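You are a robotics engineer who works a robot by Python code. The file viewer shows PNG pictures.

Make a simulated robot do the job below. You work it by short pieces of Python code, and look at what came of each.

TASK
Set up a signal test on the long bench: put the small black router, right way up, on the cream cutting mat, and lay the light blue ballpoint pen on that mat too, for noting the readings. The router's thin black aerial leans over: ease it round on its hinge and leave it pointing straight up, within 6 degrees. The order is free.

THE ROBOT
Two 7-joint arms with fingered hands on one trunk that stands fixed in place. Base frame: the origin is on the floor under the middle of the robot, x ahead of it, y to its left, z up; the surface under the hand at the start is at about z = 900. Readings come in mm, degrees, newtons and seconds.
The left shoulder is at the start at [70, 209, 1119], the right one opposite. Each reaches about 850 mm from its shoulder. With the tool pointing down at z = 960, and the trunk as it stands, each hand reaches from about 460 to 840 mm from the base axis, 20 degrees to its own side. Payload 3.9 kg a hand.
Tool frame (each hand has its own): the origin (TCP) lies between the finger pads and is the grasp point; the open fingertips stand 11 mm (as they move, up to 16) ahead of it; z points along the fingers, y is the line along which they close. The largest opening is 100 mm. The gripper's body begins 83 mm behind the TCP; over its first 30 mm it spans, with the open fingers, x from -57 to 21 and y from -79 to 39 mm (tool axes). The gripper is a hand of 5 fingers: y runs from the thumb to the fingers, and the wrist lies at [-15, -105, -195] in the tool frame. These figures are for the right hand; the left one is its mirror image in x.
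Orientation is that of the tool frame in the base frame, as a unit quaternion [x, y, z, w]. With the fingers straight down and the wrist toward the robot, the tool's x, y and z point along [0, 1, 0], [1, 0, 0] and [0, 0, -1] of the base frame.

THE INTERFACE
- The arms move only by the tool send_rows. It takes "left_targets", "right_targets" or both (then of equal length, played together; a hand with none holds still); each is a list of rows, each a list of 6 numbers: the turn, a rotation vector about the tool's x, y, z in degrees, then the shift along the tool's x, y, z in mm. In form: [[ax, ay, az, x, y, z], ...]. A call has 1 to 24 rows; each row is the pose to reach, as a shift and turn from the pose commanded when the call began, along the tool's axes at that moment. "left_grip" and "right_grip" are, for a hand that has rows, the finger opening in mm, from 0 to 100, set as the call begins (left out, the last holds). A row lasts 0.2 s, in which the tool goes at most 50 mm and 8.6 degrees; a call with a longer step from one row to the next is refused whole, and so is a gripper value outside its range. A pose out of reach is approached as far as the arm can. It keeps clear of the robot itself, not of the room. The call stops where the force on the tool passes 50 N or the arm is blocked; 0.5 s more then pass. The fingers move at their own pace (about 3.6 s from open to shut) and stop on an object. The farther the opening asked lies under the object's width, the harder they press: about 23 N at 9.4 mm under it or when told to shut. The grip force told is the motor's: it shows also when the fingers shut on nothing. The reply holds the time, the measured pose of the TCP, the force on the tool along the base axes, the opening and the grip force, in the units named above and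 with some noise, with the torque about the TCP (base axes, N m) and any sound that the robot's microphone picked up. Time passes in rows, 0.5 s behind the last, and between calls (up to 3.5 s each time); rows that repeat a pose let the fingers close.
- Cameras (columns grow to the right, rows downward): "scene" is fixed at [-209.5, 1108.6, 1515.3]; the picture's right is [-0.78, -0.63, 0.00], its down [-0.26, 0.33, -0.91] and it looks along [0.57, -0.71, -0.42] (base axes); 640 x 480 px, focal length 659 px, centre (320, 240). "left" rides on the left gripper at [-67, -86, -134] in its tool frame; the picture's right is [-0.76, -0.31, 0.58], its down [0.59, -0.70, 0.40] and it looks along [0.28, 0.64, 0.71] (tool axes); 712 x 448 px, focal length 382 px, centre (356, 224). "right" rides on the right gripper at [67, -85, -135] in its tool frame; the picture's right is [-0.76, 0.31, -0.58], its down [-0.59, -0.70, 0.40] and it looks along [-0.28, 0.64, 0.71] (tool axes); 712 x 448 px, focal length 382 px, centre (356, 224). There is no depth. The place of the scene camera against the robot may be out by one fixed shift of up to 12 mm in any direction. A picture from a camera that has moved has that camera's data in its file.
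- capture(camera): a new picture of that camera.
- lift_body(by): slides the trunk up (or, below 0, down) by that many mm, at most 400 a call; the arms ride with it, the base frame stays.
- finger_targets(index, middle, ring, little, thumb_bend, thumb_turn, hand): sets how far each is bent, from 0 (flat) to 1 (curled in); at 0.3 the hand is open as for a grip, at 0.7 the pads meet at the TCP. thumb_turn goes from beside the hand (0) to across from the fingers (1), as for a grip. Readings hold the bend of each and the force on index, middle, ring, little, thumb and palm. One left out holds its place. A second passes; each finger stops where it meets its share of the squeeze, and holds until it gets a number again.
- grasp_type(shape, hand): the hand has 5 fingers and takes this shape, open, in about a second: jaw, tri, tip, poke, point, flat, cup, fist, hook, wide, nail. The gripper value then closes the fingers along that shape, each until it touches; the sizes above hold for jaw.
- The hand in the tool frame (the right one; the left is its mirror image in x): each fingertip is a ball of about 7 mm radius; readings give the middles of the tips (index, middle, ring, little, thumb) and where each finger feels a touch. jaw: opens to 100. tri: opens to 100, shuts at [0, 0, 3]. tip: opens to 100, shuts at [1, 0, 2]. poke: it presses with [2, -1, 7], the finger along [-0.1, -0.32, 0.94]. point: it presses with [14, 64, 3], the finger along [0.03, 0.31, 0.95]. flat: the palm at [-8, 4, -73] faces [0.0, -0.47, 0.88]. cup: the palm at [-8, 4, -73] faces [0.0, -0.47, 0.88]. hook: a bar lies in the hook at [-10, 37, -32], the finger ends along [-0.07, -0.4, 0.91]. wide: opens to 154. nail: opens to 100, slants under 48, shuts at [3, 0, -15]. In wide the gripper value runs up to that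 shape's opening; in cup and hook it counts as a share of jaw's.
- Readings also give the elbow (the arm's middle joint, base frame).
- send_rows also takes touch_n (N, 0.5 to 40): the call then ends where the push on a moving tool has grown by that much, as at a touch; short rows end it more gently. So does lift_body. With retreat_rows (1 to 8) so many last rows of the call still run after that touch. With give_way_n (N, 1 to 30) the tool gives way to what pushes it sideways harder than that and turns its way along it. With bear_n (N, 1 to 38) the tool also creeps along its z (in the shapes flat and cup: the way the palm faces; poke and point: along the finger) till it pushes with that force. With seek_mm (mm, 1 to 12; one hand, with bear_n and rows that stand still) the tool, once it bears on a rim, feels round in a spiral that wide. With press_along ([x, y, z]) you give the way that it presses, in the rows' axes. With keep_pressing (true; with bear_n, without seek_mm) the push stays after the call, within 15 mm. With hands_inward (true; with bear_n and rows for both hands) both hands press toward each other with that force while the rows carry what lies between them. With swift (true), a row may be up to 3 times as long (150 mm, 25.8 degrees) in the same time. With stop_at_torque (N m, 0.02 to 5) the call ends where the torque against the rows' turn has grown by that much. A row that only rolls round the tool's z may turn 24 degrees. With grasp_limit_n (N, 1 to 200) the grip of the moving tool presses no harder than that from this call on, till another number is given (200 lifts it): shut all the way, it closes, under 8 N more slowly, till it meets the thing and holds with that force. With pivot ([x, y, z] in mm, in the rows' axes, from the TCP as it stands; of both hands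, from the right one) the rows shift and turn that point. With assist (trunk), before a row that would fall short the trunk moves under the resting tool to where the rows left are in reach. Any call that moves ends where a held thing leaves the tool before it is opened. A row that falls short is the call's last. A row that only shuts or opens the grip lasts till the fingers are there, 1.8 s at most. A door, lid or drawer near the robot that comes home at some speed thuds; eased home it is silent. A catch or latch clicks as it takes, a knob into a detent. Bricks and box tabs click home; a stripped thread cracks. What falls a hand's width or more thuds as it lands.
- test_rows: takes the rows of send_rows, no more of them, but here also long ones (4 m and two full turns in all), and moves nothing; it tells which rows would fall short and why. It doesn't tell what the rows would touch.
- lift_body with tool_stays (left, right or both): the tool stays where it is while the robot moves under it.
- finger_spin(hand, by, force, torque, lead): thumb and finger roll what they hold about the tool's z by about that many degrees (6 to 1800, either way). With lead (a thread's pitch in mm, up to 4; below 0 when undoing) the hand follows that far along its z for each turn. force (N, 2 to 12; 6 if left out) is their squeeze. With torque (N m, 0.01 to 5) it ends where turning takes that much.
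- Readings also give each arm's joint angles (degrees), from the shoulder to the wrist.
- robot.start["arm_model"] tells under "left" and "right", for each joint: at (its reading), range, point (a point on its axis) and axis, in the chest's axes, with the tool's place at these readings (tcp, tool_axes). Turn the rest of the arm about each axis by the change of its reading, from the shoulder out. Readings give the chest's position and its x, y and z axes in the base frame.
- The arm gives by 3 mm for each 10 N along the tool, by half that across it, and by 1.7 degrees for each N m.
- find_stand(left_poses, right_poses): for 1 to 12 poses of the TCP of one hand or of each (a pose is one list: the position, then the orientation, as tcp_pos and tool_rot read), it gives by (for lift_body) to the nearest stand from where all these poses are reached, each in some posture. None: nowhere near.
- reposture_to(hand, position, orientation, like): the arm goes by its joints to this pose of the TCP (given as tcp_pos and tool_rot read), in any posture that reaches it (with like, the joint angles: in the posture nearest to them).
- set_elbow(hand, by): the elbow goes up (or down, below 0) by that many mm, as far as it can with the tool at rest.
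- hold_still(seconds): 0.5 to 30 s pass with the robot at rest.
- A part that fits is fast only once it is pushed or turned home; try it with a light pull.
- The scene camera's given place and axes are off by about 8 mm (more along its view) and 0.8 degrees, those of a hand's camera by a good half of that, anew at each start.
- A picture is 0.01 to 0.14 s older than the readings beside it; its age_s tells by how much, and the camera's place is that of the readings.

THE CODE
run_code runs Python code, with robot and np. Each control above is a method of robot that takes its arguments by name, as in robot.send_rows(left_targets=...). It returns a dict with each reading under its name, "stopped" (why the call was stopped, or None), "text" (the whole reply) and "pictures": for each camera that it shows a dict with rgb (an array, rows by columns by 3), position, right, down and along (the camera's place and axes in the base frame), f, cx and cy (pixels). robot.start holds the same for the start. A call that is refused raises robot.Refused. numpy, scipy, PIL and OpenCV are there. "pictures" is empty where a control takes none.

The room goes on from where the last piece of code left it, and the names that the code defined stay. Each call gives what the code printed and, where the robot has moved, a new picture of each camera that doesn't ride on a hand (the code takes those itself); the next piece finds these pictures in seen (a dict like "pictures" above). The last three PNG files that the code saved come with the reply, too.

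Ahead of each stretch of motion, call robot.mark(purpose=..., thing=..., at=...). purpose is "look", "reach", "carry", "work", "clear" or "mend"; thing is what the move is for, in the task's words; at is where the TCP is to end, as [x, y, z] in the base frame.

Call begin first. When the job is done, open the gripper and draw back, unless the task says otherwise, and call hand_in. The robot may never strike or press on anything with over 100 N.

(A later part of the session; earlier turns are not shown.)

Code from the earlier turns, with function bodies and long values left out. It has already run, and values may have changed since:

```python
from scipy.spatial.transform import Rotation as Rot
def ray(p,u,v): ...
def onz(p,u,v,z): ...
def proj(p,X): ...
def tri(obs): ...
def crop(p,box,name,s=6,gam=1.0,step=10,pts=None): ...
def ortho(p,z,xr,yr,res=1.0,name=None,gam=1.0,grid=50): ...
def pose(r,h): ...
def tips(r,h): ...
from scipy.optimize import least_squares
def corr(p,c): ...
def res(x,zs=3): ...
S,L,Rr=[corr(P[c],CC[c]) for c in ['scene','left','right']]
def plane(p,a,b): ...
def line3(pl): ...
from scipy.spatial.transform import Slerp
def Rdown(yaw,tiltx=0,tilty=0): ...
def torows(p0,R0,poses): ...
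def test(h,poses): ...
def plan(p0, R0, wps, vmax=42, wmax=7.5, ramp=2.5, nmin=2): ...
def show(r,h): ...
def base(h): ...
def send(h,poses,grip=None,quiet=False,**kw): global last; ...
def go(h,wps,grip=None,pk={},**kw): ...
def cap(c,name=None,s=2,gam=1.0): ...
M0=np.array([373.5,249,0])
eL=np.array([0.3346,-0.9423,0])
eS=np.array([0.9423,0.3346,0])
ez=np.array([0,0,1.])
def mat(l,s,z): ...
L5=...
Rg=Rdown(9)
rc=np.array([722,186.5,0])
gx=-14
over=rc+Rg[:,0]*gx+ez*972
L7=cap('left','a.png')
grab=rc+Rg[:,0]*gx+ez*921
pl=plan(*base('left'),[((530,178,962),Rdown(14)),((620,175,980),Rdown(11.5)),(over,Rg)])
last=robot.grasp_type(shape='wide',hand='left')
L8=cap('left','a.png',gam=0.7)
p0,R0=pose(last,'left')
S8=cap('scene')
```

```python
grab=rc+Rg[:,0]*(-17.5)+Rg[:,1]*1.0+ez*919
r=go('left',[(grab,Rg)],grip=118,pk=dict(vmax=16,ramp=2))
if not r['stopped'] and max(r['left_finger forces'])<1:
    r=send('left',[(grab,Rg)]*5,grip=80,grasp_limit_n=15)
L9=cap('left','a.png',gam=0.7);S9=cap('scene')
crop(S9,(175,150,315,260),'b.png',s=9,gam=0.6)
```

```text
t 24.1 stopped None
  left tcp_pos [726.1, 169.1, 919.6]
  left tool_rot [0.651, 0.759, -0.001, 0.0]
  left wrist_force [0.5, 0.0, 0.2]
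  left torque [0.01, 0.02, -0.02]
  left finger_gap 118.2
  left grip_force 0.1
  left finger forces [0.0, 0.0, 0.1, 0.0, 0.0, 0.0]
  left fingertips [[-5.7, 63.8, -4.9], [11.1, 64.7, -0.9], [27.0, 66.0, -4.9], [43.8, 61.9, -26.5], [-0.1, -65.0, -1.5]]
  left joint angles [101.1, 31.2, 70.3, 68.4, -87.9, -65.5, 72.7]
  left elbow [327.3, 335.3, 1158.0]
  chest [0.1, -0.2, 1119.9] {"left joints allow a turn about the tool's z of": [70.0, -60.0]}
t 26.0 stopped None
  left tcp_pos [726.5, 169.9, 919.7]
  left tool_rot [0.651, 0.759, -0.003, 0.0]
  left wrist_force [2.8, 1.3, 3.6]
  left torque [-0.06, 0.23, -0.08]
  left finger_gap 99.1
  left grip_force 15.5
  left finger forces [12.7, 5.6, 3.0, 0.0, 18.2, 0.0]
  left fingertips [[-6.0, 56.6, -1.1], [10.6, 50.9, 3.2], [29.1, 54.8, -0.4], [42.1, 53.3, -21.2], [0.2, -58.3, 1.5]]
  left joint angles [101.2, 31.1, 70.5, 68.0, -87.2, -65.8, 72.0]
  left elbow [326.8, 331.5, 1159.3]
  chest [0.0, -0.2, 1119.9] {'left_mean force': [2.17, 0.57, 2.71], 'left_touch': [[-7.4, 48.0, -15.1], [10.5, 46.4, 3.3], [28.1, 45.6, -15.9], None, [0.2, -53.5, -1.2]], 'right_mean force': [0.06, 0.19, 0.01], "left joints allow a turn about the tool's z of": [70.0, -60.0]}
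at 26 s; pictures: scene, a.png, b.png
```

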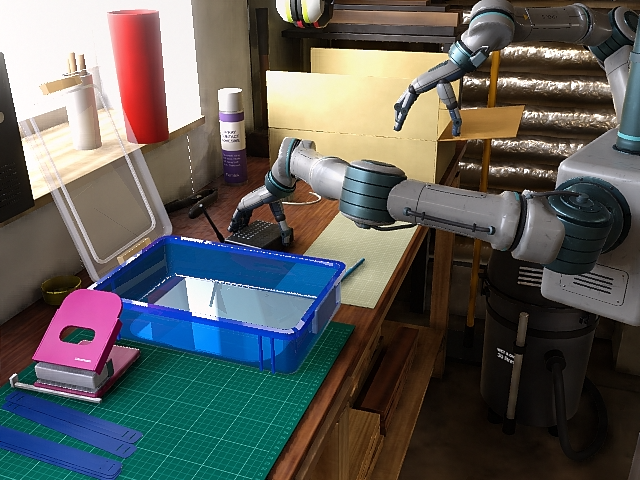

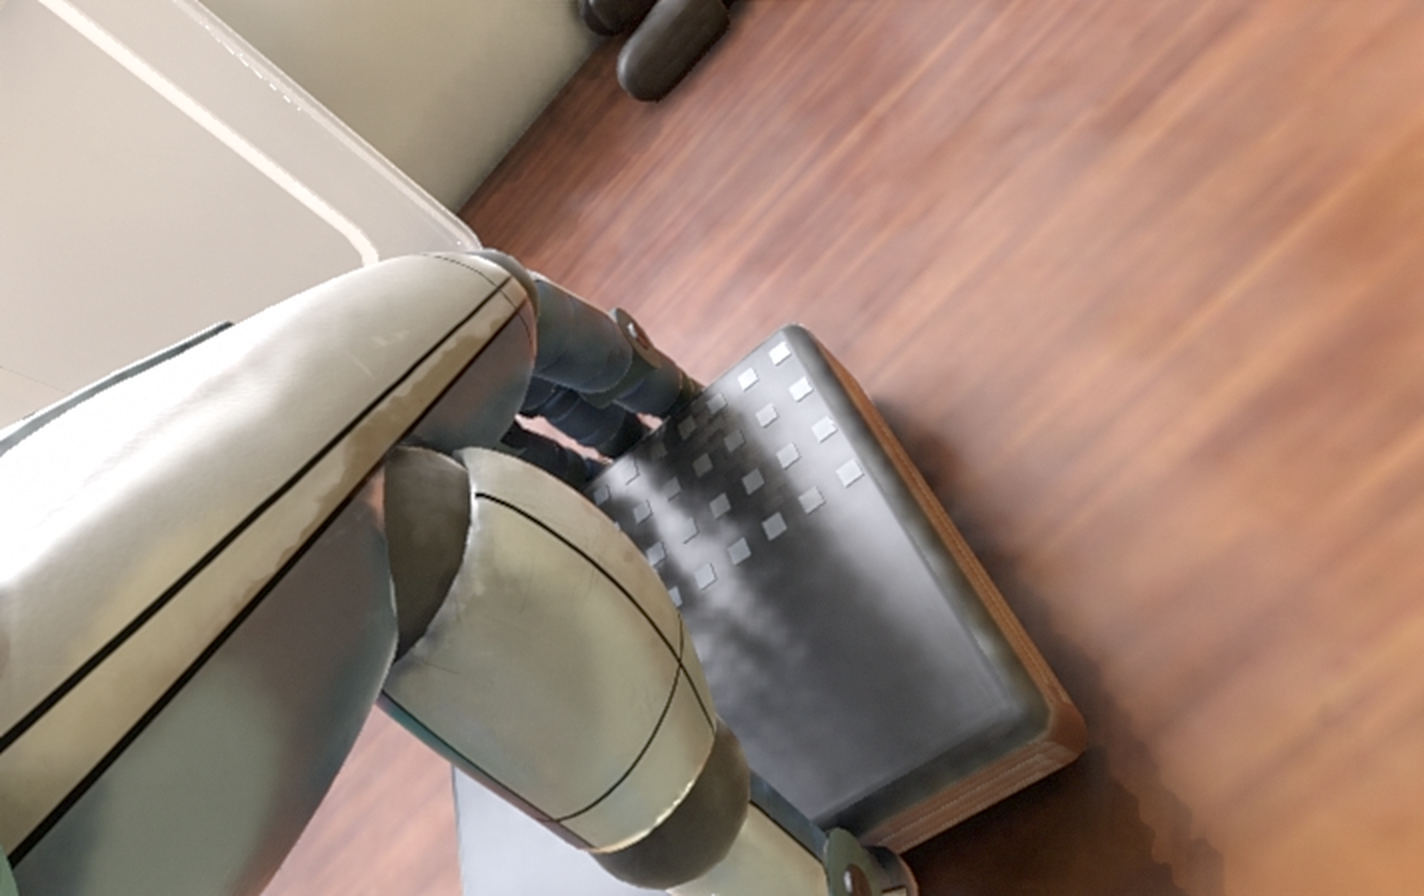

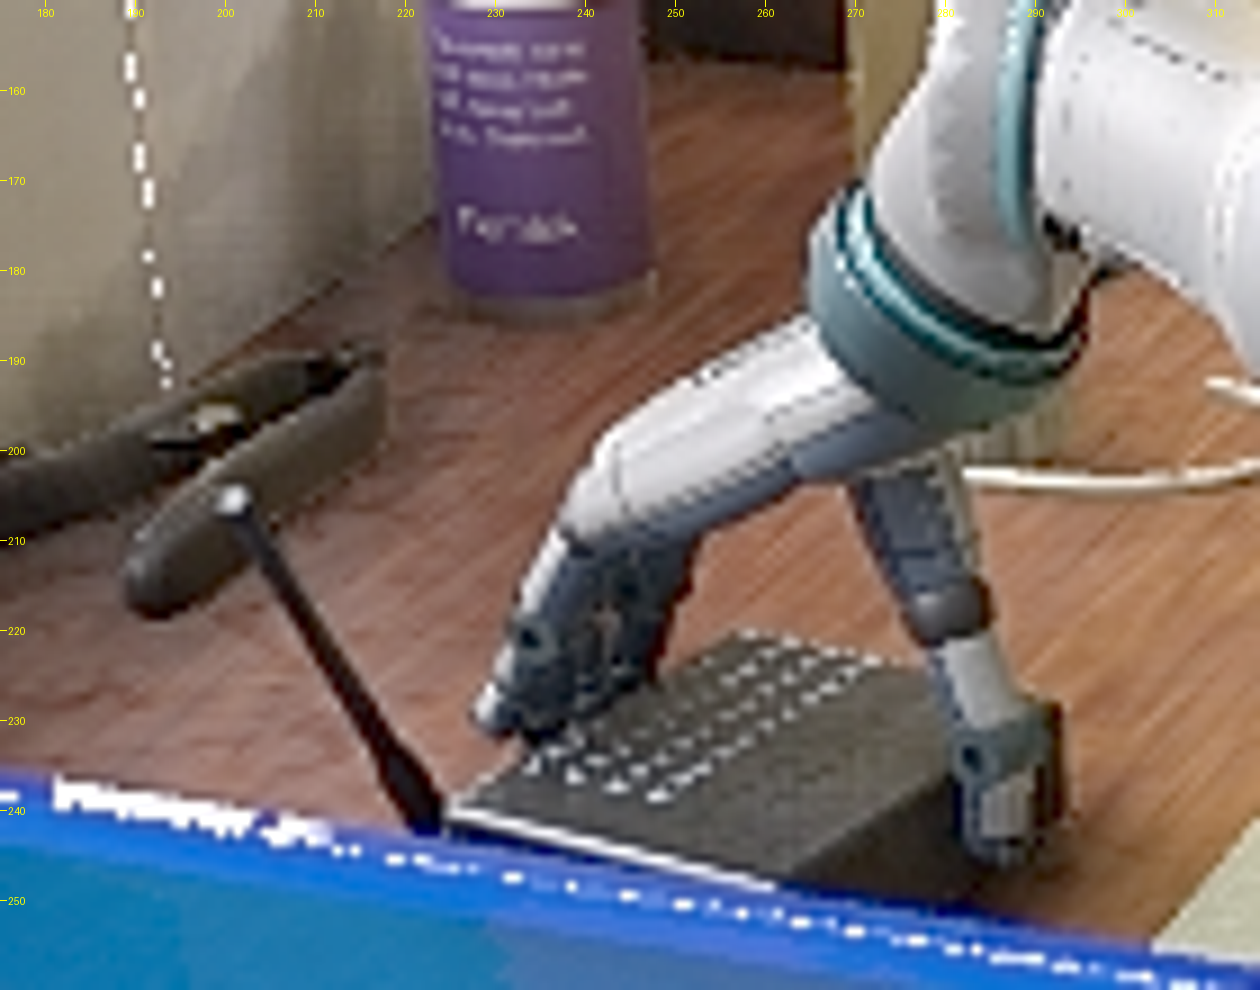

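```python
Rs_=Rdown(-70.5)
rT=mat(280,100,0);setp=rT+Rs_[:,0]*(-18)+Rs_[:,1]*3+ez*921
robot.mark(purpose='carry',thing='small black router',at=[float(v) for v in setp])
r=send('left',[(grab+ez*d,Rg) for d in [3,8,15,23,29]])
L10=cap('left','a.png',gam=0.7);S10=cap('scene');R10=cap('right')
crop(S10,(175,140,315,260),'b.png',s=8,gam=0.6)
crop(R10,(215,0,400,185),'c.png',s=5,gam=0.6)
```

```text
t 27.4 stopped None
  left tcp_pos [726.6, 168.6, 948.5]
  left tool_rot [0.651, 0.759, -0.001, 0.001]
  left wrist_force [-0.5, -0.3, -3.0]
  left torque [-0.04, -0.01, 0.0]
  left finger_gap 97.4
  left grip_force 14.9
  left finger forces [11.5, 4.6, 3.0, 0.0, 18.9, 0.1]
  left fingertips [[-7.2, 56.1, -0.5], [10.6, 50.9, 3.2], [27.1, 53.1, 0.3], [43.8, 50.8, -18.6], [-0.2, -59.2, 2.1]]
  left joint angles [103.9, 31.0, 70.6, 68.1, -84.5, -68.1, 71.6]
  left elbow [325.4, 334.1, 1173.0]
  chest [0.4, -0.1, 1119.9] {'left_touch': [[-6.6, 46.1, -14.7], [11.0, 46.1, 3.3], [27.1, 44.8, -15.5], None, [-0.4, -54.0, -2.9]], "left joints allow a turn about the tool's z of": [70.0, -60.0]}
at 27 s; pictures: scene, a.png, b.png, c.png
```

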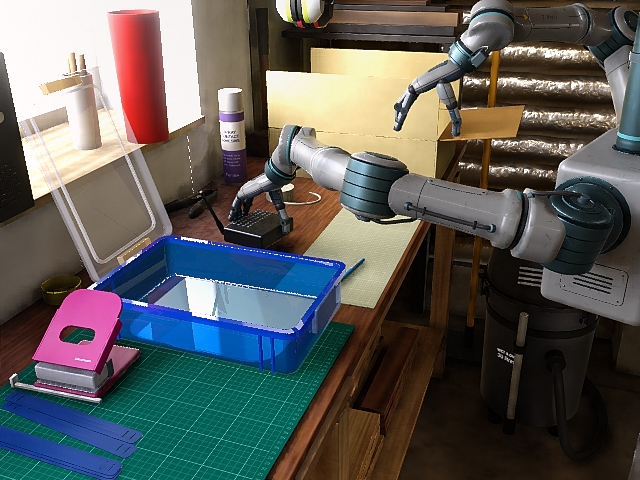

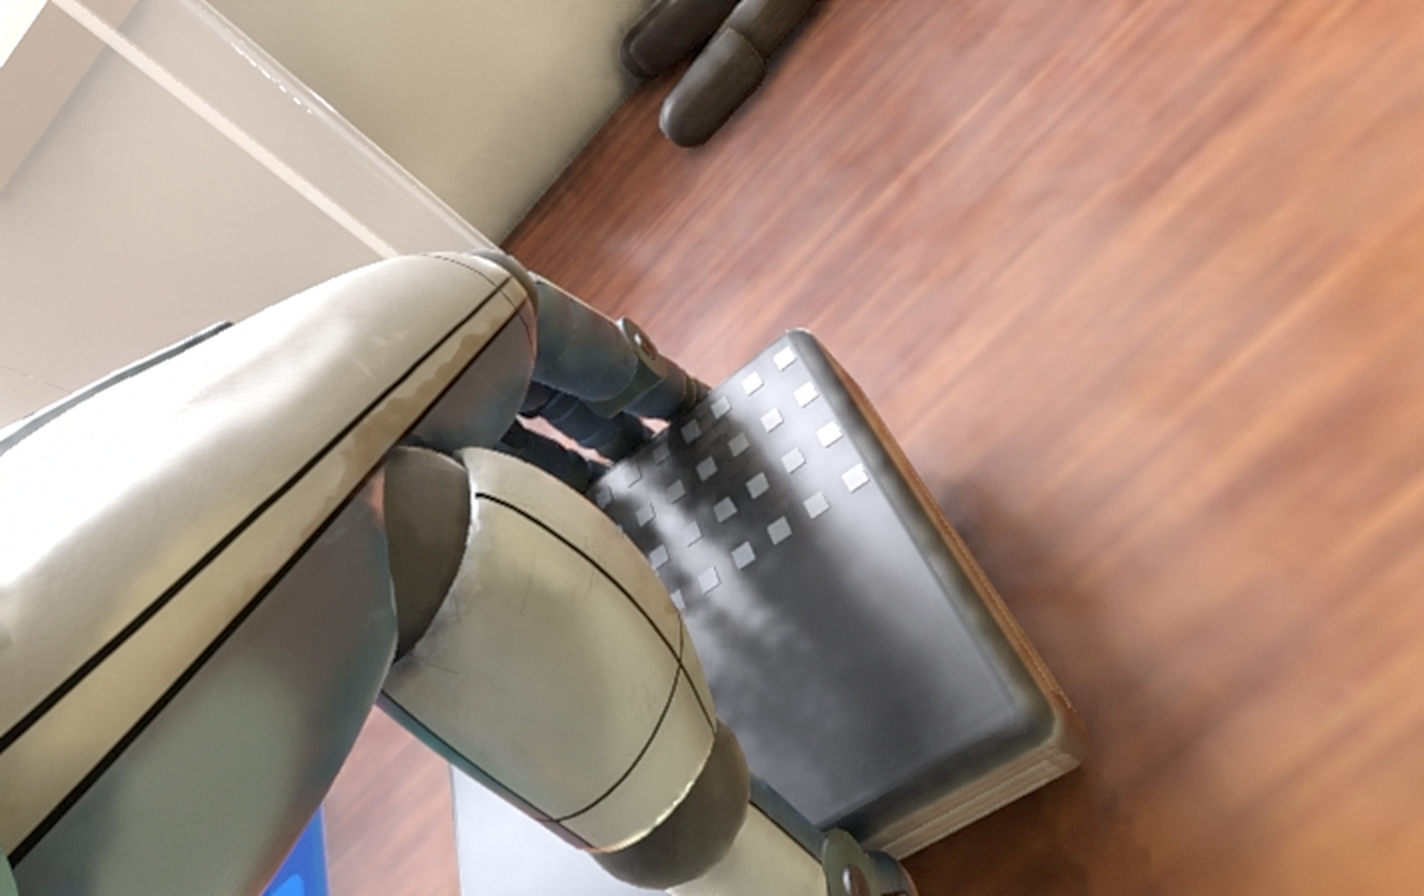

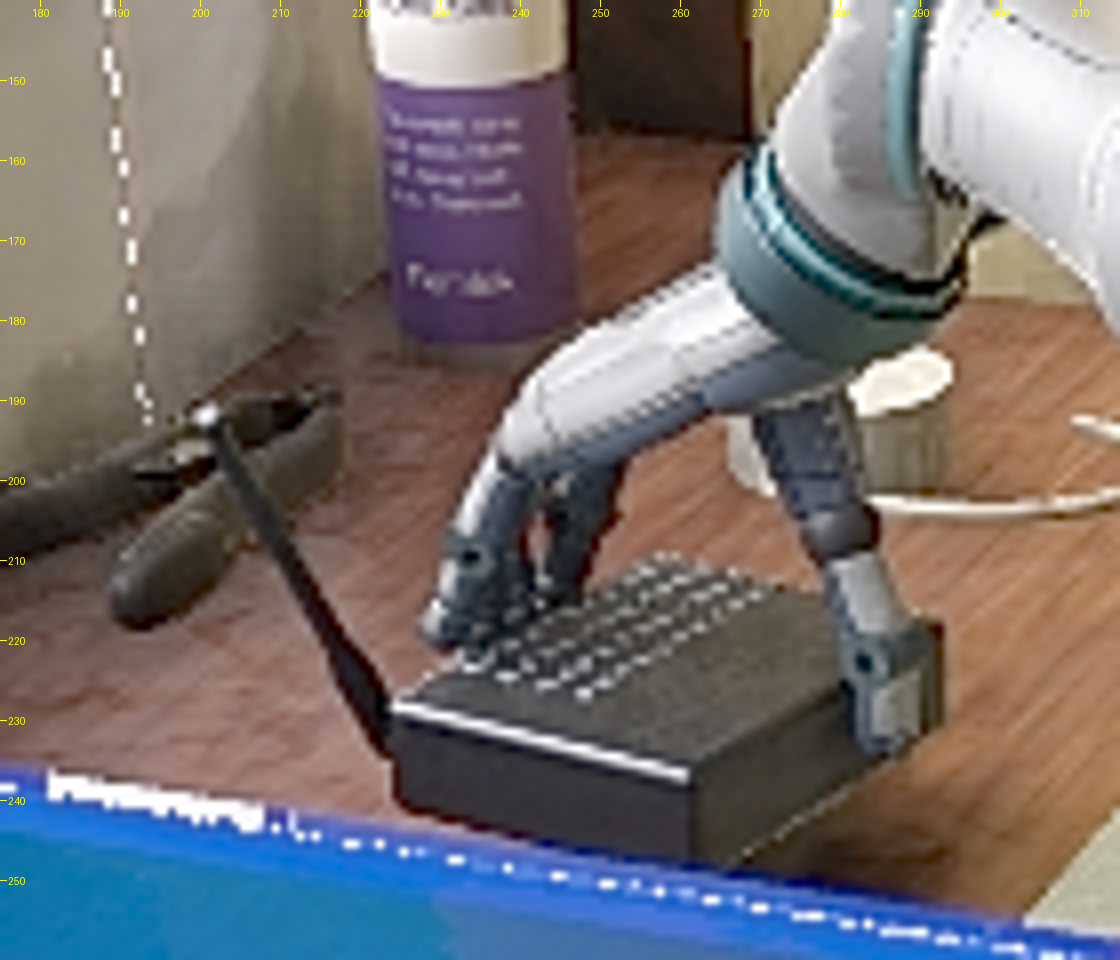

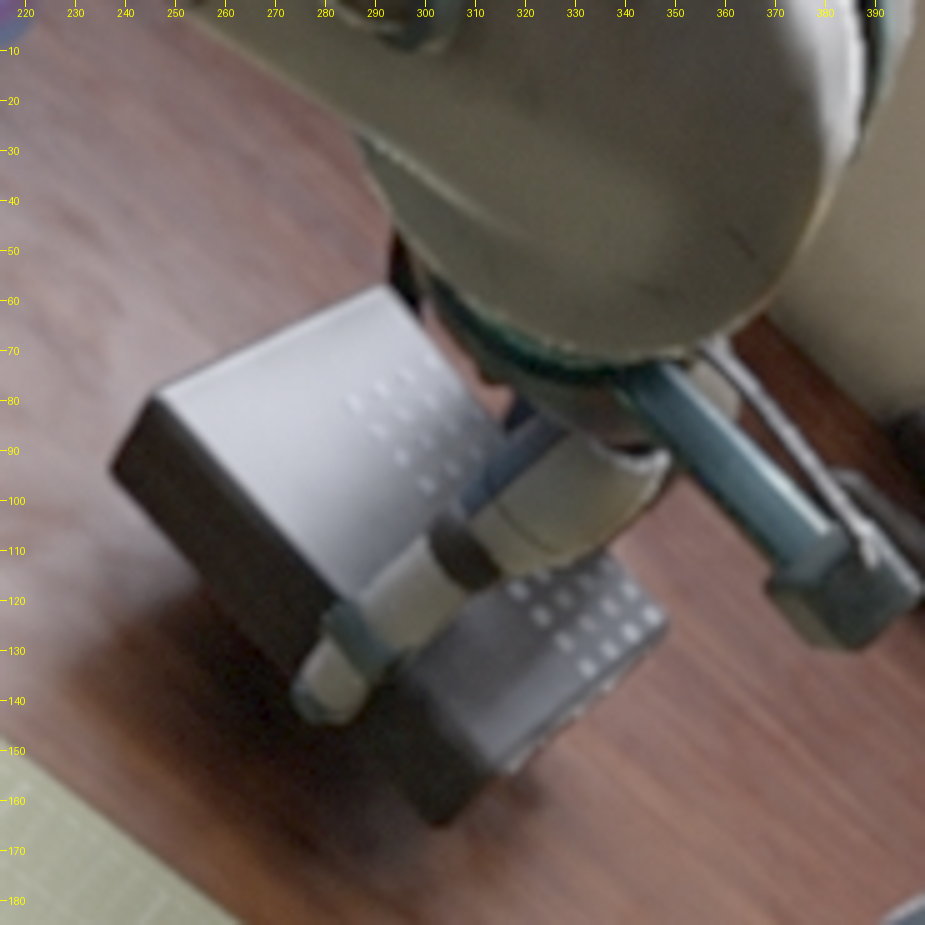

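```python
pl=plan(*base('left'),[((565,30,946),Rdown(-63)),(setp+ez*8,Rs_)],vmax=30,wmax=7)
print(setp,len(pl),np.array([p for p,_ in pl]))
p0,R0=base('left');t=robot.test_rows(left_targets=torows(p0,R0,pl));print(t['text'])
if 'every row' in t['text']:
    r=send('left',pl)
    L11=cap('left','a.png',gam=0.7);R11=cap('right','b.png',gam=0.7)
```

```text
[545.45   9.78 921.  ] 14 [[721.57 166.55 948.  ]
 [712.06 159.83 947.99]
 [698.49 149.65 947.97]
 [684.52 138.58 947.92]
 [670.18 126.69 947.84]
 [655.51 114.07 947.73]
 [640.53 100.78 947.57]
 [625.29  86.93 947.36]
 [609.81  72.58 947.1 ]
 [594.12  57.81 946.77]
 [578.26  42.71 946.38]
 [562.16  27.22 945.25]
 [550.5   15.11 934.34]
 [545.45   9.78 929.  ]]
every row is in reach
left fingertips at the last pose, as now bent (base frame): [[559.0, -46.0, 929.0], [573.0, -34.0, 926.0], [589.0, -31.0, 929.0], [603.0, -24.0, 948.0], [526.0, 66.0, 927.0]]
t 30.7 stopped None
  left tcp_pos [544.7, 9.3, 930.1]
  left tool_rot [0.986, 0.168, -0.002, 0.001]
  left wrist_force [0.0, 0.5, -1.5]
  left torque [0.01, 0.04, 0.0]
  left finger_gap 98.2
  left grip_force 15.3
  left finger forces [12.0, 4.9, 3.6, 0.5, 20.6, 0.0]
  left fingertips [[-5.8, 57.0, -0.9], [11.5, 51.3, 4.3], [27.1, 53.1, 0.3], [42.8, 50.6, -17.6], [-0.2, -59.2, 2.1]]
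  left joint angles [92.8, 40.6, 86.8, 95.9, -59.7, -61.9, -2.7]
  left elbow [306.8, 376.3, 1132.4]
  chest [0.8, 0.0, 1122.5] {'left_touch': [[-7.5, 45.7, -15.1], [11.6, 46.0, 4.1], [27.9, 44.0, -14.9], [42.7, 44.4, -15.2], [-0.6, -53.7, -2.3]], "left joints allow a turn about the tool's z of": [120.0, -110.0]}
at 31 s; pictures: scene, a.png, b.png
```

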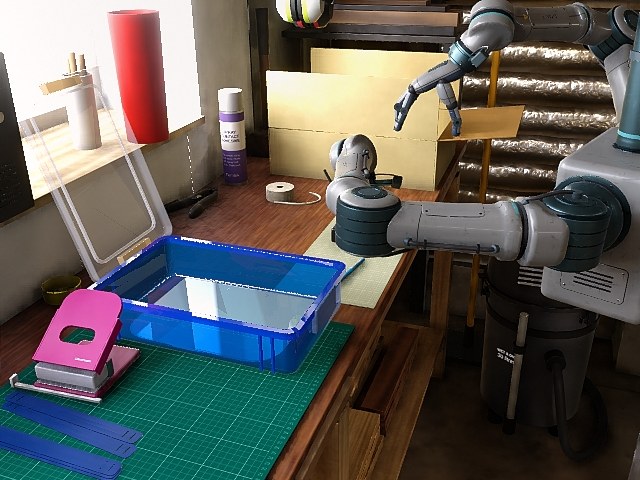

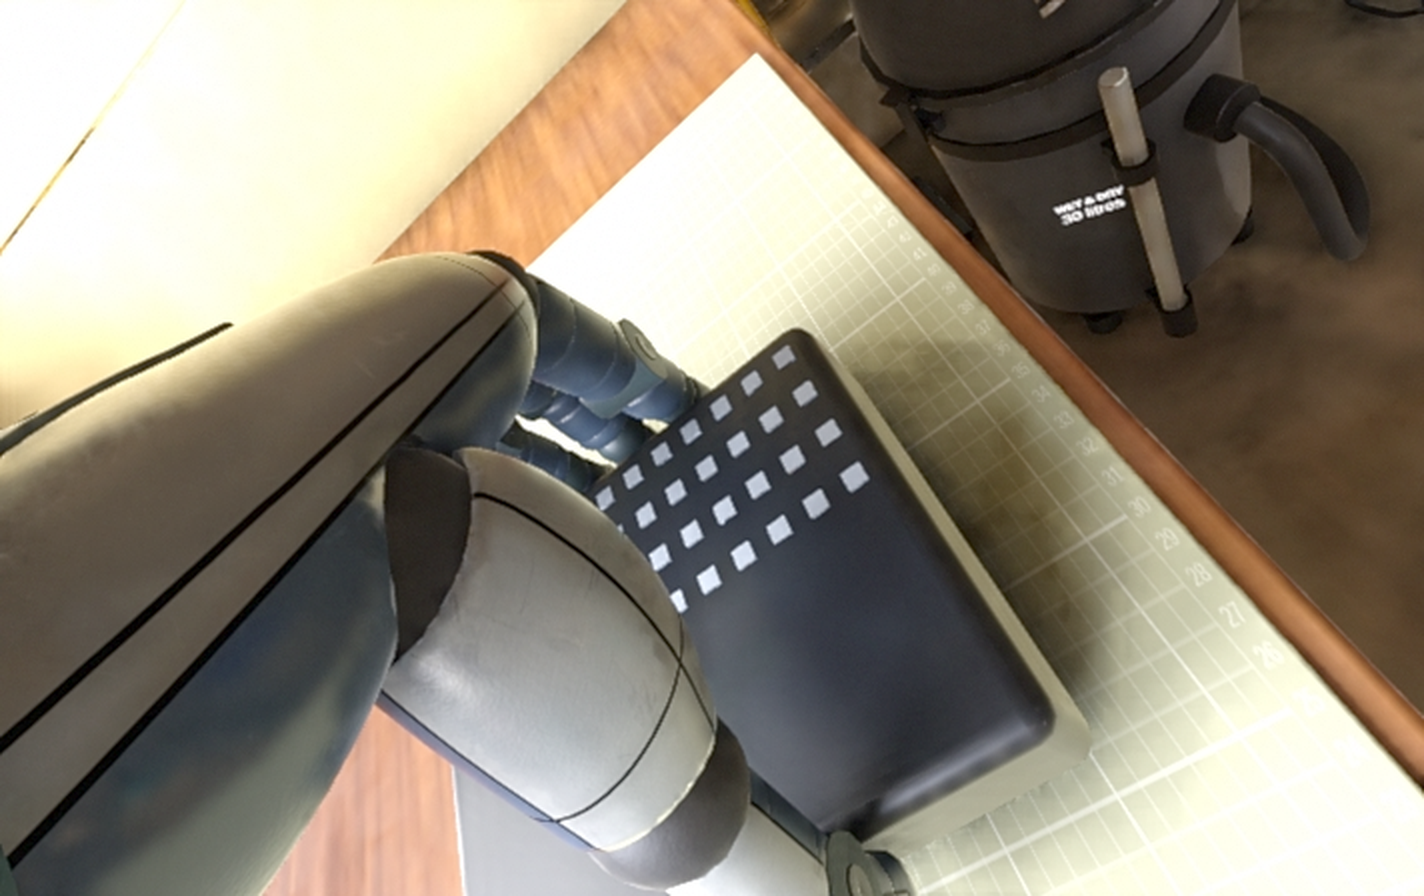

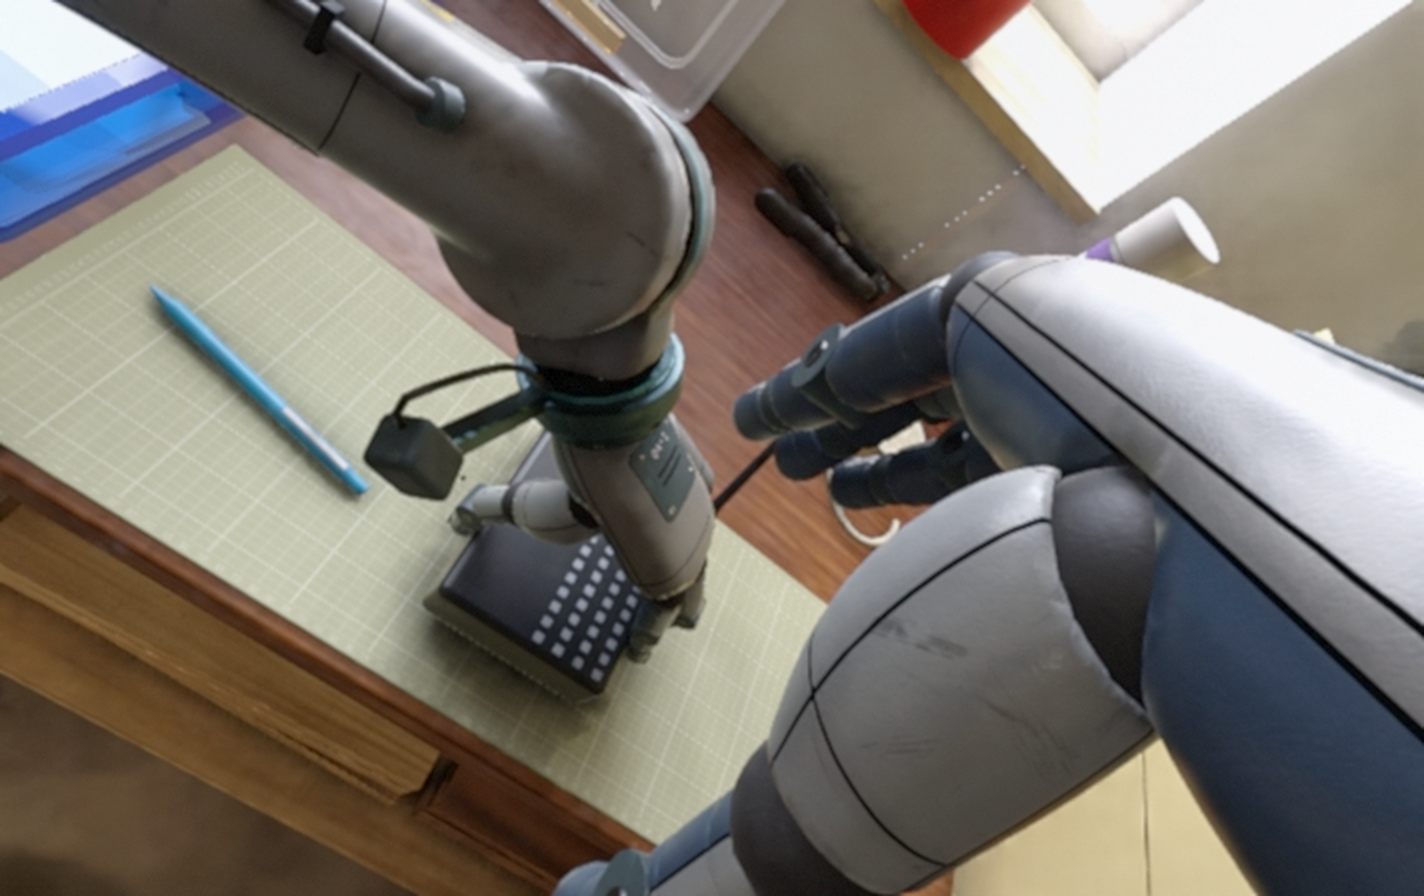

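```python
p0,R0=base('left')
r=send('left',[(p0-ez*d,R0) for d in [2.5,5,7,8.5,10,11.5,13,14.5,16]],touch_n=4.5)
L12=cap('left','a.png',gam=0.7);R12=cap('right')
```

```text
t 32.1 stopped stopped in row 5 (left hand): the force on the tool changed by as much as was asked; the commanded pose now lies on the row's line, as far along as the tool got
  left tcp_pos [545.8, 10.2, 924.7]
  left tool_rot [0.986, 0.168, -0.002, 0.0]
  left wrist_force [0.3, 0.3, -0.8]
  left torque [-0.01, 0.08, 0.0]
  left finger_gap 98.5
  left grip_force 14.9
  left finger forces [11.5, 4.8, 3.9, 1.2, 21.0, 0.0]
  left fingertips [[-6.3, 56.4, 0.1], [11.5, 51.3, 4.3], [27.7, 52.5, 0.4], [43.6, 49.0, -17.8], [-0.2, -59.2, 2.1]]
  left joint angles [92.7, 40.4, 86.3, 95.6, -59.8, -61.4, -3.1]
  left elbow [309.5, 374.4, 1132.0]
  chest [0.7, 0.0, 1122.4] {'left_touch': [[-6.8, 45.4, -15.1], [11.2, 46.5, 4.1], [28.0, 44.9, -16.0], [43.3, 45.4, -14.6], [0.2, -53.6, -2.4]], "left joints allow a turn about the tool's z of": [120.0, -120.0], 'stopped in row 5 (left hand)': "the force on the tool changed by as much as was asked; the commanded pose now lies on the row's line, as far along as the tool got"}
at 32 s; pictures: scene, a.png
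```

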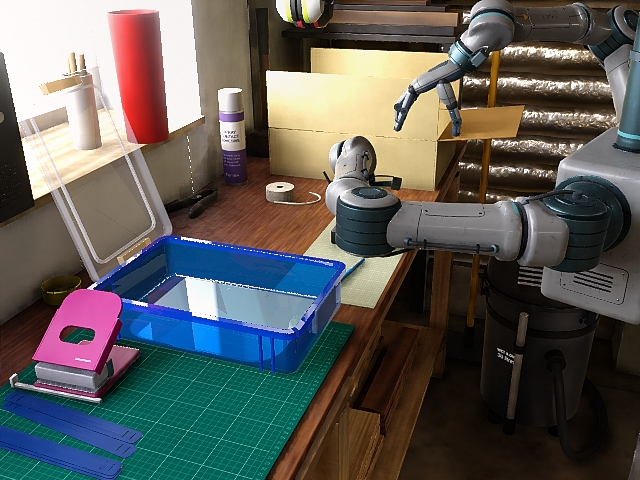

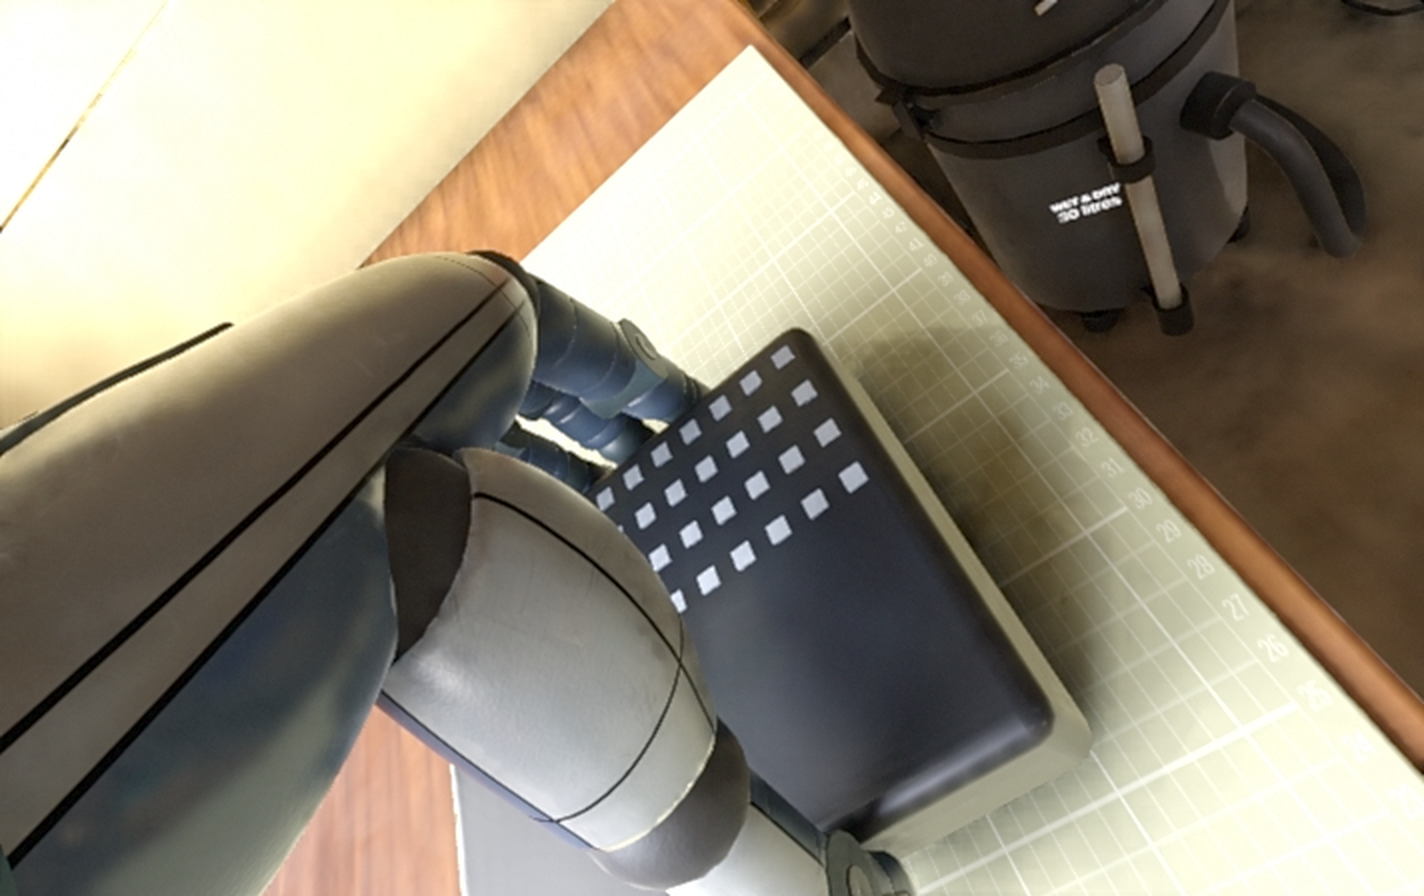

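```python
p0,R0=base('left')
r=send('left',[(p0-ez*d,R0) for d in [0.7,1.3]])
pL,RL=pose(last,'left')
print('box',[( (onz(S,*uv,901)-M0)@eL,(onz(S,*uv,901)-M0)@eS) for uv in [(270,175),(433,191)]])
hinge=pL+RL@np.array([79-10.4,55,3]);print('hinge guess',hinge,(hinge-M0)@eL,(hinge-M0)@eS)
def apose(ang,off,pitch,rad=108,back=0,yaw=19.5):
    R=Rdown(yaw)@Rot.from_euler('x',ang-off,degrees=True).as_matrix()@Rot.from_euler('y',pitch,degrees=True).as_matrix()
    a=np.radians(ang);return hinge+rad*(eS*np.sin(a)+ez*np.cos(a))-R[:,2]*back,R
for off,pitch in [(0,45),(10,45),(15,45),(15,35),(20,45)]:
    ps=[apose(30,off,pitch,back=45),apose(30,off,pitch),apose(15,off,pitch),apose(0,off,pitch),apose(0,off,pitch,back=45)]
    W=[p+R@[-15,-105,-195] for p,R in ps]
    print(off,pitch,[round(np.linalg.norm(w-[70,-209,1122])) for w in W],[(round((w-M0)@eL),round((w-M0)@eS),round(w[2])) for w in W]);test('right',ps)
```

```text
t 32.7 stopped None
  left tcp_pos [545.9, 10.1, 924.5]
  left tool_rot [0.986, 0.168, -0.002, 0.0]
  left wrist_force [-0.8, 0.0, 1.5]
  left torque [0.1, 0.07, -0.03]
  left finger_gap 98.5
  left grip_force 14.8
  left finger forces [11.5, 4.7, 3.8, 1.2, 21.3, 0.1]
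  left fingertips [[-6.3, 56.4, 0.1], [10.8, 49.8, 3.9], [27.7, 52.5, 0.4], [43.6, 49.0, -17.8], [-0.2, -59.2, 2.1]]
  left joint angles [92.6, 40.4, 86.3, 95.5, -59.9, -61.3, -3.2]
  left elbow [309.5, 374.4, 1132.0]
  chest [0.6, 0.0, 1122.5] {'left_touch': [[-6.6, 46.5, -15.5], [11.2, 44.7, 3.4], [28.1, 44.4, -15.3], [43.7, 45.0, -15.5], [0.1, -54.0, -1.5]], "left joints allow a turn about the tool's z of": [120.0, -120.0]}
box [(np.float64(621.3491012676059), np.float64(474.5843168935563)), (np.float64(639.7792824193679), np.float64(13.18955782944814))]
hinge guess [628.83 -19.08 921.19] 338.04670173550414 150.89787869495333
0 45 [665, 639, 574, 511, 524] [(518, 193, 1205), (487, 177, 1177), (486, 110, 1176), (486, 46, 1156), (518, 46, 1188)]
right hand would fall short: row 1, 2, 3 (row 1: joint 7 at its end (1 is at the shoulder); short by 96.0 mm and 17.0 degrees; another posture of the arm reaches the last pose; with assist the robot looks for a place from which the rows are in reach)
right fingertips at the last pose, as now bent (base frame): [[690.0, -28.0, 1065.0], [695.0, -36.0, 1050.0], [700.0, -50.0, 1041.0], [705.0, -75.0, 1045.0], [584.0, -67.0, 1059.0]]
10 45 [633, 611, 549, 490, 498] [(518, 160, 1200), (486, 150, 1170), (486, 85, 1161), (486, 25, 1136), (518, 20, 1168)]
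right hand would fall short: row 1, 2, 3, 5 (row 1: joint 7 at its end (1 is at the shoulder); short by 73.0 mm and 12.0 degrees; another posture of the arm reaches the last pose; with assist the robot looks for a place from which the rows are in reach)
right fingertips at the last pose, as now bent (base frame): [[683.0, -30.0, 1074.0], [691.0, -37.0, 1060.0], [697.0, -51.0, 1051.0], [701.0, -76.0, 1054.0], [580.0, -69.0, 1048.0]]
15 45 [618, 598, 537, 482, 487] [(518, 144, 1196), (486, 136, 1165), (486, 74, 1153), (486, 16, 1125), (518, 8, 1156)]
right hand would fall short: row 1, 2, 3 (row 1: joint 7 at its end (1 is at the shoulder); short by 62.0 mm and 10.0 degrees; another posture of the arm reaches the last pose; with assist the robot looks for a place from which the rows are in reach)
right fingertips at the last pose, as now bent (base frame): [[679.0, -31.0, 1078.0], [688.0, -38.0, 1064.0], [695.0, -51.0, 1055.0], [699.0, -77.0, 1058.0], [579.0, -69.0, 1043.0]]
15 35 [620, 600, 533, 469, 471] [(488, 152, 1223), (462, 142, 1188), (462, 74, 1177), (462, 10, 1148), (488, 1, 1184)]
right hand would fall short: row 1, 2, 3 (row 1: joint 7 at its end (1 is at the shoulder); short by 69.0 mm and 9.0 degrees; another posture of the arm reaches the last pose; with assist the robot looks for a place from which the rows are in reach)
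right fingertips at the last pose, as now bent (base frame): [[676.0, -25.0, 1082.0], [685.0, -35.0, 1070.0], [692.0, -49.0, 1064.0], [694.0, -74.0, 1071.0], [576.0, -64.0, 1047.0]]
20 45 [602, 585, 527, 474, 476] [(518, 129, 1190), (486, 123, 1158), (486, 63, 1143), (486, 9, 1113), (518, -2, 1143)]
right hand would fall short: row 1, 2, 3, 5 (row 1: joint 7 at its end (1 is at the shoulder); short by 53.0 mm and 9.0 degrees; another posture of the arm reaches the last pose; with assist the robot looks for a place from which the rows are in reach)
right fingertips at the last pose, as now bent (base frame): [[675.0, -33.0, 1082.0], [685.0, -39.0, 1068.0], [693.0, -52.0, 1060.0], [696.0, -78.0, 1062.0], [578.0, -69.0, 1037.0]]
at 33 s; pictures: scene
```

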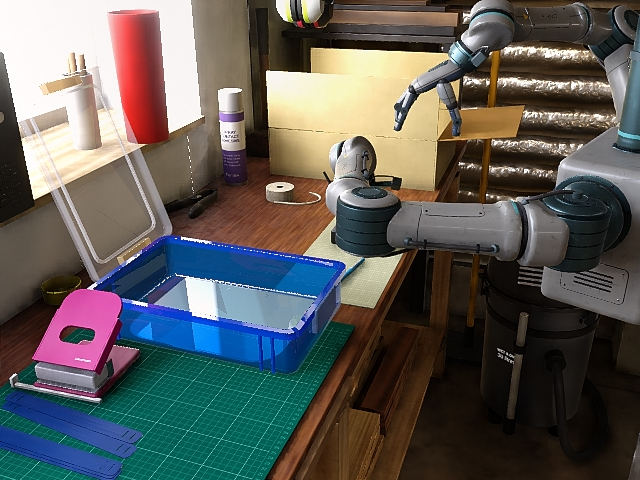

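```python
AM=robot.start['arm_model']
def fk(h,q,chest=None):
    m=AM[h];R=np.eye(3);t=np.zeros(3);pts=[]
    for i in range(7):
        a=np.array(m['axis'][i]);a=a/np.linalg.norm(a);p=np.array(m['point'][i])
        pts.append(R@p+t)
        Ri=Rot.from_rotvec(a*np.radians(q[i]-m['at'][i])).as_matrix()
        t=t+R@(p-Ri@p);R=R@Ri
    c=np.array(last['chest position'] if chest is None else chest)
    return R@np.array(m['tcp'])+t+c,R@np.array(m['tool_axes']).T,np.array(pts)+c
print(fk('left',last['left_joint angles'])[:2],pose(last,'left'))
def ik(h,p,R,q0,w=0.02,mar=3):
    lo,hi=np.array(AM[h]['range']).T
    def f(q):
        pp,RR,_=fk(h,q);return np.r_[pp-p,3*np.degrees(Rot.from_matrix(RR.T@R).as_rotvec()),w*(q-q0)]
    s=least_squares(f,np.clip(q0,lo+mar+.01,hi-mar-.01),bounds=(lo+mar,hi-mar),max_nfev=60);return s.x,np.linalg.norm(s.fun[:6])
def short(h,poses):
    p0,R0=base(h);return robot.test_rows(**{h+'_targets':torows(p0,R0,poses)})['text'].split('\n')[0][:150]
for yaw in [19.5,40]:
  for off,pitch in [(15,0),(15,20),(15,70),(30,0),(30,20),(30,45),(30,70),(15,90)]:
    ps=[apose(30,off,pitch,back=35,yaw=yaw),apose(30,off,pitch,yaw=yaw),apose(15,off,pitch,yaw=yaw),apose(0,off,pitch,yaw=yaw),apose(0,off,pitch,back=35,yaw=yaw)]
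    q,e=ik('right',*ps[0],np.array(last['right_joint angles']))
    print(yaw,off,pitch,q.round(),round(e,1),short('right',ps))
```

```text
(array([547.17,   9.71, 924.65]), array([[ 0.94,  0.33, -0.  ],
       [ 0.33, -0.94, -0.  ],
       [-0.  ,  0.  , -1.  ]])) (array([545.9,  10.1, 924.5]), array([[ 0.94,  0.33, -0.  ],
       [ 0.33, -0.94, -0.  ],
       [-0.  , -0.  , -1.  ]]))
19.5 15 0 [ 118.   10.   62.   58.   90.   72. -169.] 31.7 right hand would fall short: row 1, 2 (row 1: joint 7 at its end (1 is at the shoulder); short by 83.0 mm and 5.0 degrees; another posture of the arm 
19.5 15 20 [ 108.   19.   78.   57.   90.   73. -169.] 28.5 right hand would fall short: row 1, 2, 3 (row 1: joint 7 at its end (1 is at the shoulder); short by 72.0 mm and 6.0 degrees; another posture of the a
19.5 15 70 [  71.   27.  128.   55.   90.   75. -169.] 15.8 right hand would fall short: row 1, 2, 3, 4, 5 (row 1: joint 7 at its end (1 is at the shoulder); short by 33.0 mm and 8.0 degrees; another posture of
19.5 30 0 [ 117.   17.   68.   68.   83.   65. -166.] 0.0 every row is in reach
19.5 30 20 [ 107.   27.   80.   68.   90.   61. -169.] 4.0 every row is in reach
19.5 30 45 [  85.   34.  107.   69.   90.   60. -169.] 15.7 right hand would fall short: row 1, 2, 3, 4, 5 (row 1: joint 7 at its end (1 is at the shoulder); short by 33.0 mm and 5.0 degrees; another posture of
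19.5 30 70 [  62.   31.  135.   68.   90.   61. -169.] 27.5 right hand would fall short: row 1, 2, 3, 4, 5 (row 1: joint 7 at its end (1 is at the shoulder); short by 61.0 mm and 15.0 degrees; another posture o
19.5 15 90 [  57.   23.  144.   55.   95.   72. -169.] 10.5 right hand would fall short: row 1, 3, 4, 5 (row 1: joint 3, 7 at its end (1 is at the shoulder); short by 17.0 mm and 5.0 degrees; another posture of
40 15 0 [ 122.   15.   59.   72.   90.   58. -169.] 65.6 right hand would fall short: row 1, 2, 3, 4 (row 1: joint 7 at its end (1 is at the shoulder); short by 151.0 mm and 13.0 degrees; another posture of 
40 15 20 [ 110.   23.   76.   67.   90.   64. -169.] 75.4 right hand would fall short: row 1, 2, 3, 4, 5 (row 1: joint 7 at its end (1 is at the shoulder); short by 158.0 mm and 16.0 degrees; another posture 
40 15 70 [  74.   25.  124.   54.   90.   78. -169.] 73.3 right hand would fall short: row 1, 2, 3, 4, 5 (row 1: joint 7 at its end (1 is at the shoulder); short by 155.0 mm and 36.0 degrees; another posture 
40 30 0 [ 122.   23.   61.   79.   90.   48. -169.] 36.1 right hand would fall short: row 1, 2, 3 (row 1: joint 7 at its end (1 is at the shoulder); short by 103.0 mm and 7.0 degrees; another posture of the 
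40 30 20 [ 108.   31.   78.   76.   90.   52. -169.] 56.0 right hand would fall short: row 1, 2, 3, 4, 5 (row 1: joint 7 at its end (1 is at the shoulder); short by 128.0 mm and 12.0 degrees; another posture 
40 30 45 [  86.   34.  105.   71.   90.   59. -169.] 74.4 right hand would fall short: row 1, 2, 3, 4, 5 (row 1: joint 7 at its end (1 is at the shoulder); short by 148.0 mm and 24.0 degrees; another posture 
40 30 70 [  67.   29.  131.   64.   90.   68. -169.] 83.4 right hand would fall short: row 1, 2, 3, 4, 5 (row 1: joint 7 at its end (1 is at the shoulder); short by 163.0 mm and 38.0 degrees; another posture 
40 15 90 [  63.   20.  142.   48.   90.   83. -169.] 62.5 right hand would fall short: row 1, 2, 3, 4, 5 (row 1: joint 7 at its end (1 is at the shoulder); short by 143.0 mm and 41.0 degrees; no clear posture
at 33 s; pictures: scene
```

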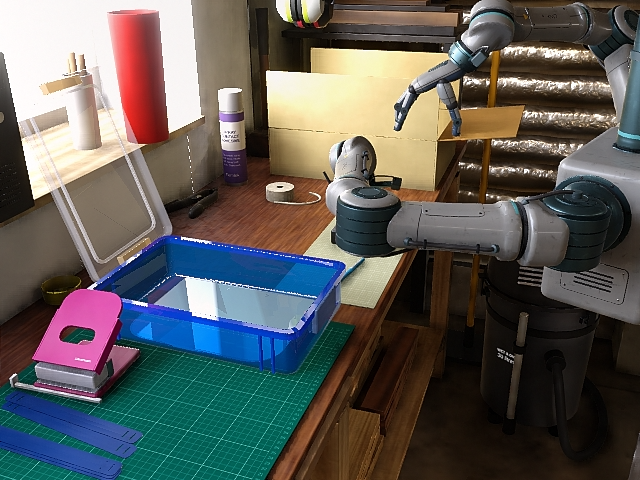

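```python
def apose(ang,off,pitch,yaw,rad=108,back=0,k=1.0):
    R=Rot.from_rotvec(-eL*np.radians(30-off-k*(30-ang))).as_matrix()@Rdown(yaw)@Rot.from_euler('y',pitch,degrees=True).as_matrix()
    a=np.radians(ang);return hinge+rad*(eS*np.sin(a)+ez*np.cos(a))-R[:,2]*back,R
def ms(X): return np.array([(X-M0)@eL,(X-M0)@eS,X[2]])
for yaw in [8,0,-10]:
  for off,pitch in [(10,45),(15,30),(15,45),(15,60),(22,45)]:
    ps=[apose(30,off,pitch,yaw,back=35),apose(30,off,pitch,yaw),apose(15,off,pitch,yaw),apose(0,off,pitch,yaw),apose(0,off,pitch,yaw,back=45)]
    q=np.array(last['right_joint angles']);o=[]
    for pp in ps:
        q,e=ik('right',*pp,q);o.append((int(q[3]),int(q[6]),round(e)))
    print(yaw,off,pitch,o,short('right',ps)[:60])
for uv in [(516,136),(524,106),(438,140)]:
    o,d=ray(S,*uv);t=(640-(o-M0)@eL)/(d@eL);print('flap',ms(o+t*d))
```

```text
8 10 45 [(49, -166, 0), (55, -160, 0), (80, -148, 0), (97, -137, 0), (97, -146, 0)] every row is in reach
8 15 30 [(50, -167, 0), (56, -161, 0), (83, -142, 0), (102, -121, 0), (103, -130, 0)] every row is in reach
8 15 45 [(57, -162, 0), (62, -157, 0), (84, -146, 0), (100, -133, 0), (100, -145, 0)] every row is in reach
8 15 60 [(63, -160, 0), (66, -155, 0), (83, -156, 0), (95, -168, 0), (95, -168, 0)] every row is in reach
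8 22 45 [(67, -159, 0), (69, -154, 0), (88, -144, 0), (102, -126, 0), (104, -144, 0)] every row is in reach
0 10 45 [(59, -150, 0), (63, -144, 0), (87, -128, 0), (103, -107, 0), (104, -119, 0)] every row is in reach
0 15 30 [(58, -153, 0), (62, -147, 0), (88, -125, 0), (106, -102, 0), (108, -110, 0)] every row is in reach
0 15 45 [(67, -145, 0), (69, -140, 0), (90, -123, 0), (105, -101, 0), (107, -113, 0)] every row is in reach
0 15 60 [(74, -142, 0), (75, -136, 0), (91, -129, 0), (102, -131, 0), (103, -151, 0)] every row is in reach
0 22 45 [(75, -140, 0), (76, -135, 0), (94, -114, 0), (107, -94, 0), (110, -103, 0)] every row is in reach
-10 10 45 [(69, -130, 0), (71, -125, 0), (93, -103, 0), (108, -80, 0), (111, -89, 0)] every row is in reach
-10 15 30 [(64, -136, 0), (67, -131, 0), (91, -107, 0), (109, -84, 0), (112, -91, 0)] every row is in reach
-10 15 45 [(75, -124, 0), (76, -119, 0), (96, -95, 0), (110, -74, 0), (114, -81, 0)] every row is in reach
-10 15 60 [(84, -114, 0), (83, -108, 0), (98, -84, 0), (108, -68, 0), (112, -71, 0)] every row is in reach
-10 22 45 [(83, -116, 0), (83, -110, 0), (100, -86, 0), (112, -66, 0), (116, -70, 0)] every row is in reach
flap [ 640.   -180.39 1067.52]
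flap [ 640.   -190.41 1142.32]
flap [ 640.      9.56 1040.22]
at 33 s; pictures: scene
```

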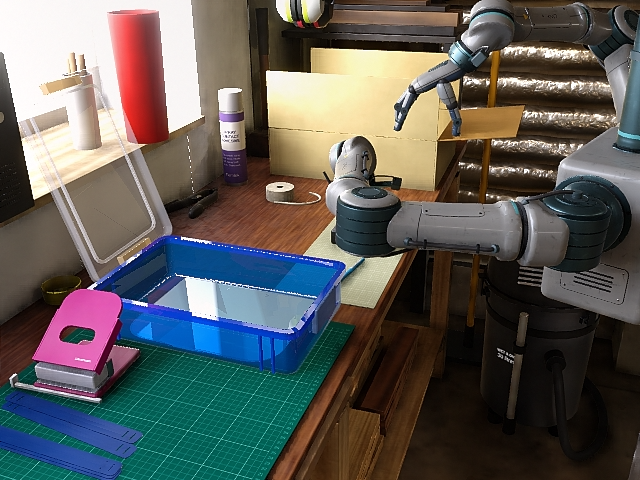

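```python
AP=dict(off=10,pitch=45,yaw=3)
pre=apose(30,**AP,back=38);pre2=apose(30,**AP,back=75)
p0,R0=base('right')
Rm=Slerp([0,1],Rot.from_matrix([R0,pre[1]]))
pl=plan(p0,R0,[(mat(355,100,1125),Rm(0.55).as_matrix()),(pre2[0]-eS*22,Rm(0.93).as_matrix()),pre],vmax=36)
lw=pL+RL@[15,-105,-195];lc=pL+RL@[-67,-86,-134];lk=pL+RL@[20,30,-85];atip=hinge+122*(eS*.5+ez*.866)
tp=np.array([[6,27,2],[-11,27,4],[-27,28,0],[-43,28,-15],[0,-28,3]])
for p,R in pl:
    pts=np.vstack([p+tp@R.T,p+R@[67,-85,-135],p+R@[20,30,-85]])
    print(ms(p).round(),[int(np.linalg.norm(pts-X,axis=1).min()) for X in (lw,lc,lk,atip)])
t=short('right',pl);print(t)
```

```text
[ 262.  -20. 1168.] [128, 122, 185, 251]
[ 280.   -2. 1164.] [128, 129, 169, 231]
[ 304.   23. 1156.] [135, 144, 149, 204]
[ 326.   50. 1146.] [147, 152, 133, 175]
[ 344.   78. 1134.] [164, 165, 122, 147]
[ 358.  108. 1121.] [174, 180, 118, 119]
[ 370.  139. 1107.] [185, 198, 112, 93]
[ 382.  168. 1089.] [201, 218, 110, 74]
[ 388.  190. 1065.] [216, 234, 109, 61]
[ 372.  203. 1049.] [210, 230, 100, 43]
[ 364.  207. 1043.] [206, 228, 97, 36]
every row is in reach
at 33 s; pictures: scene
```

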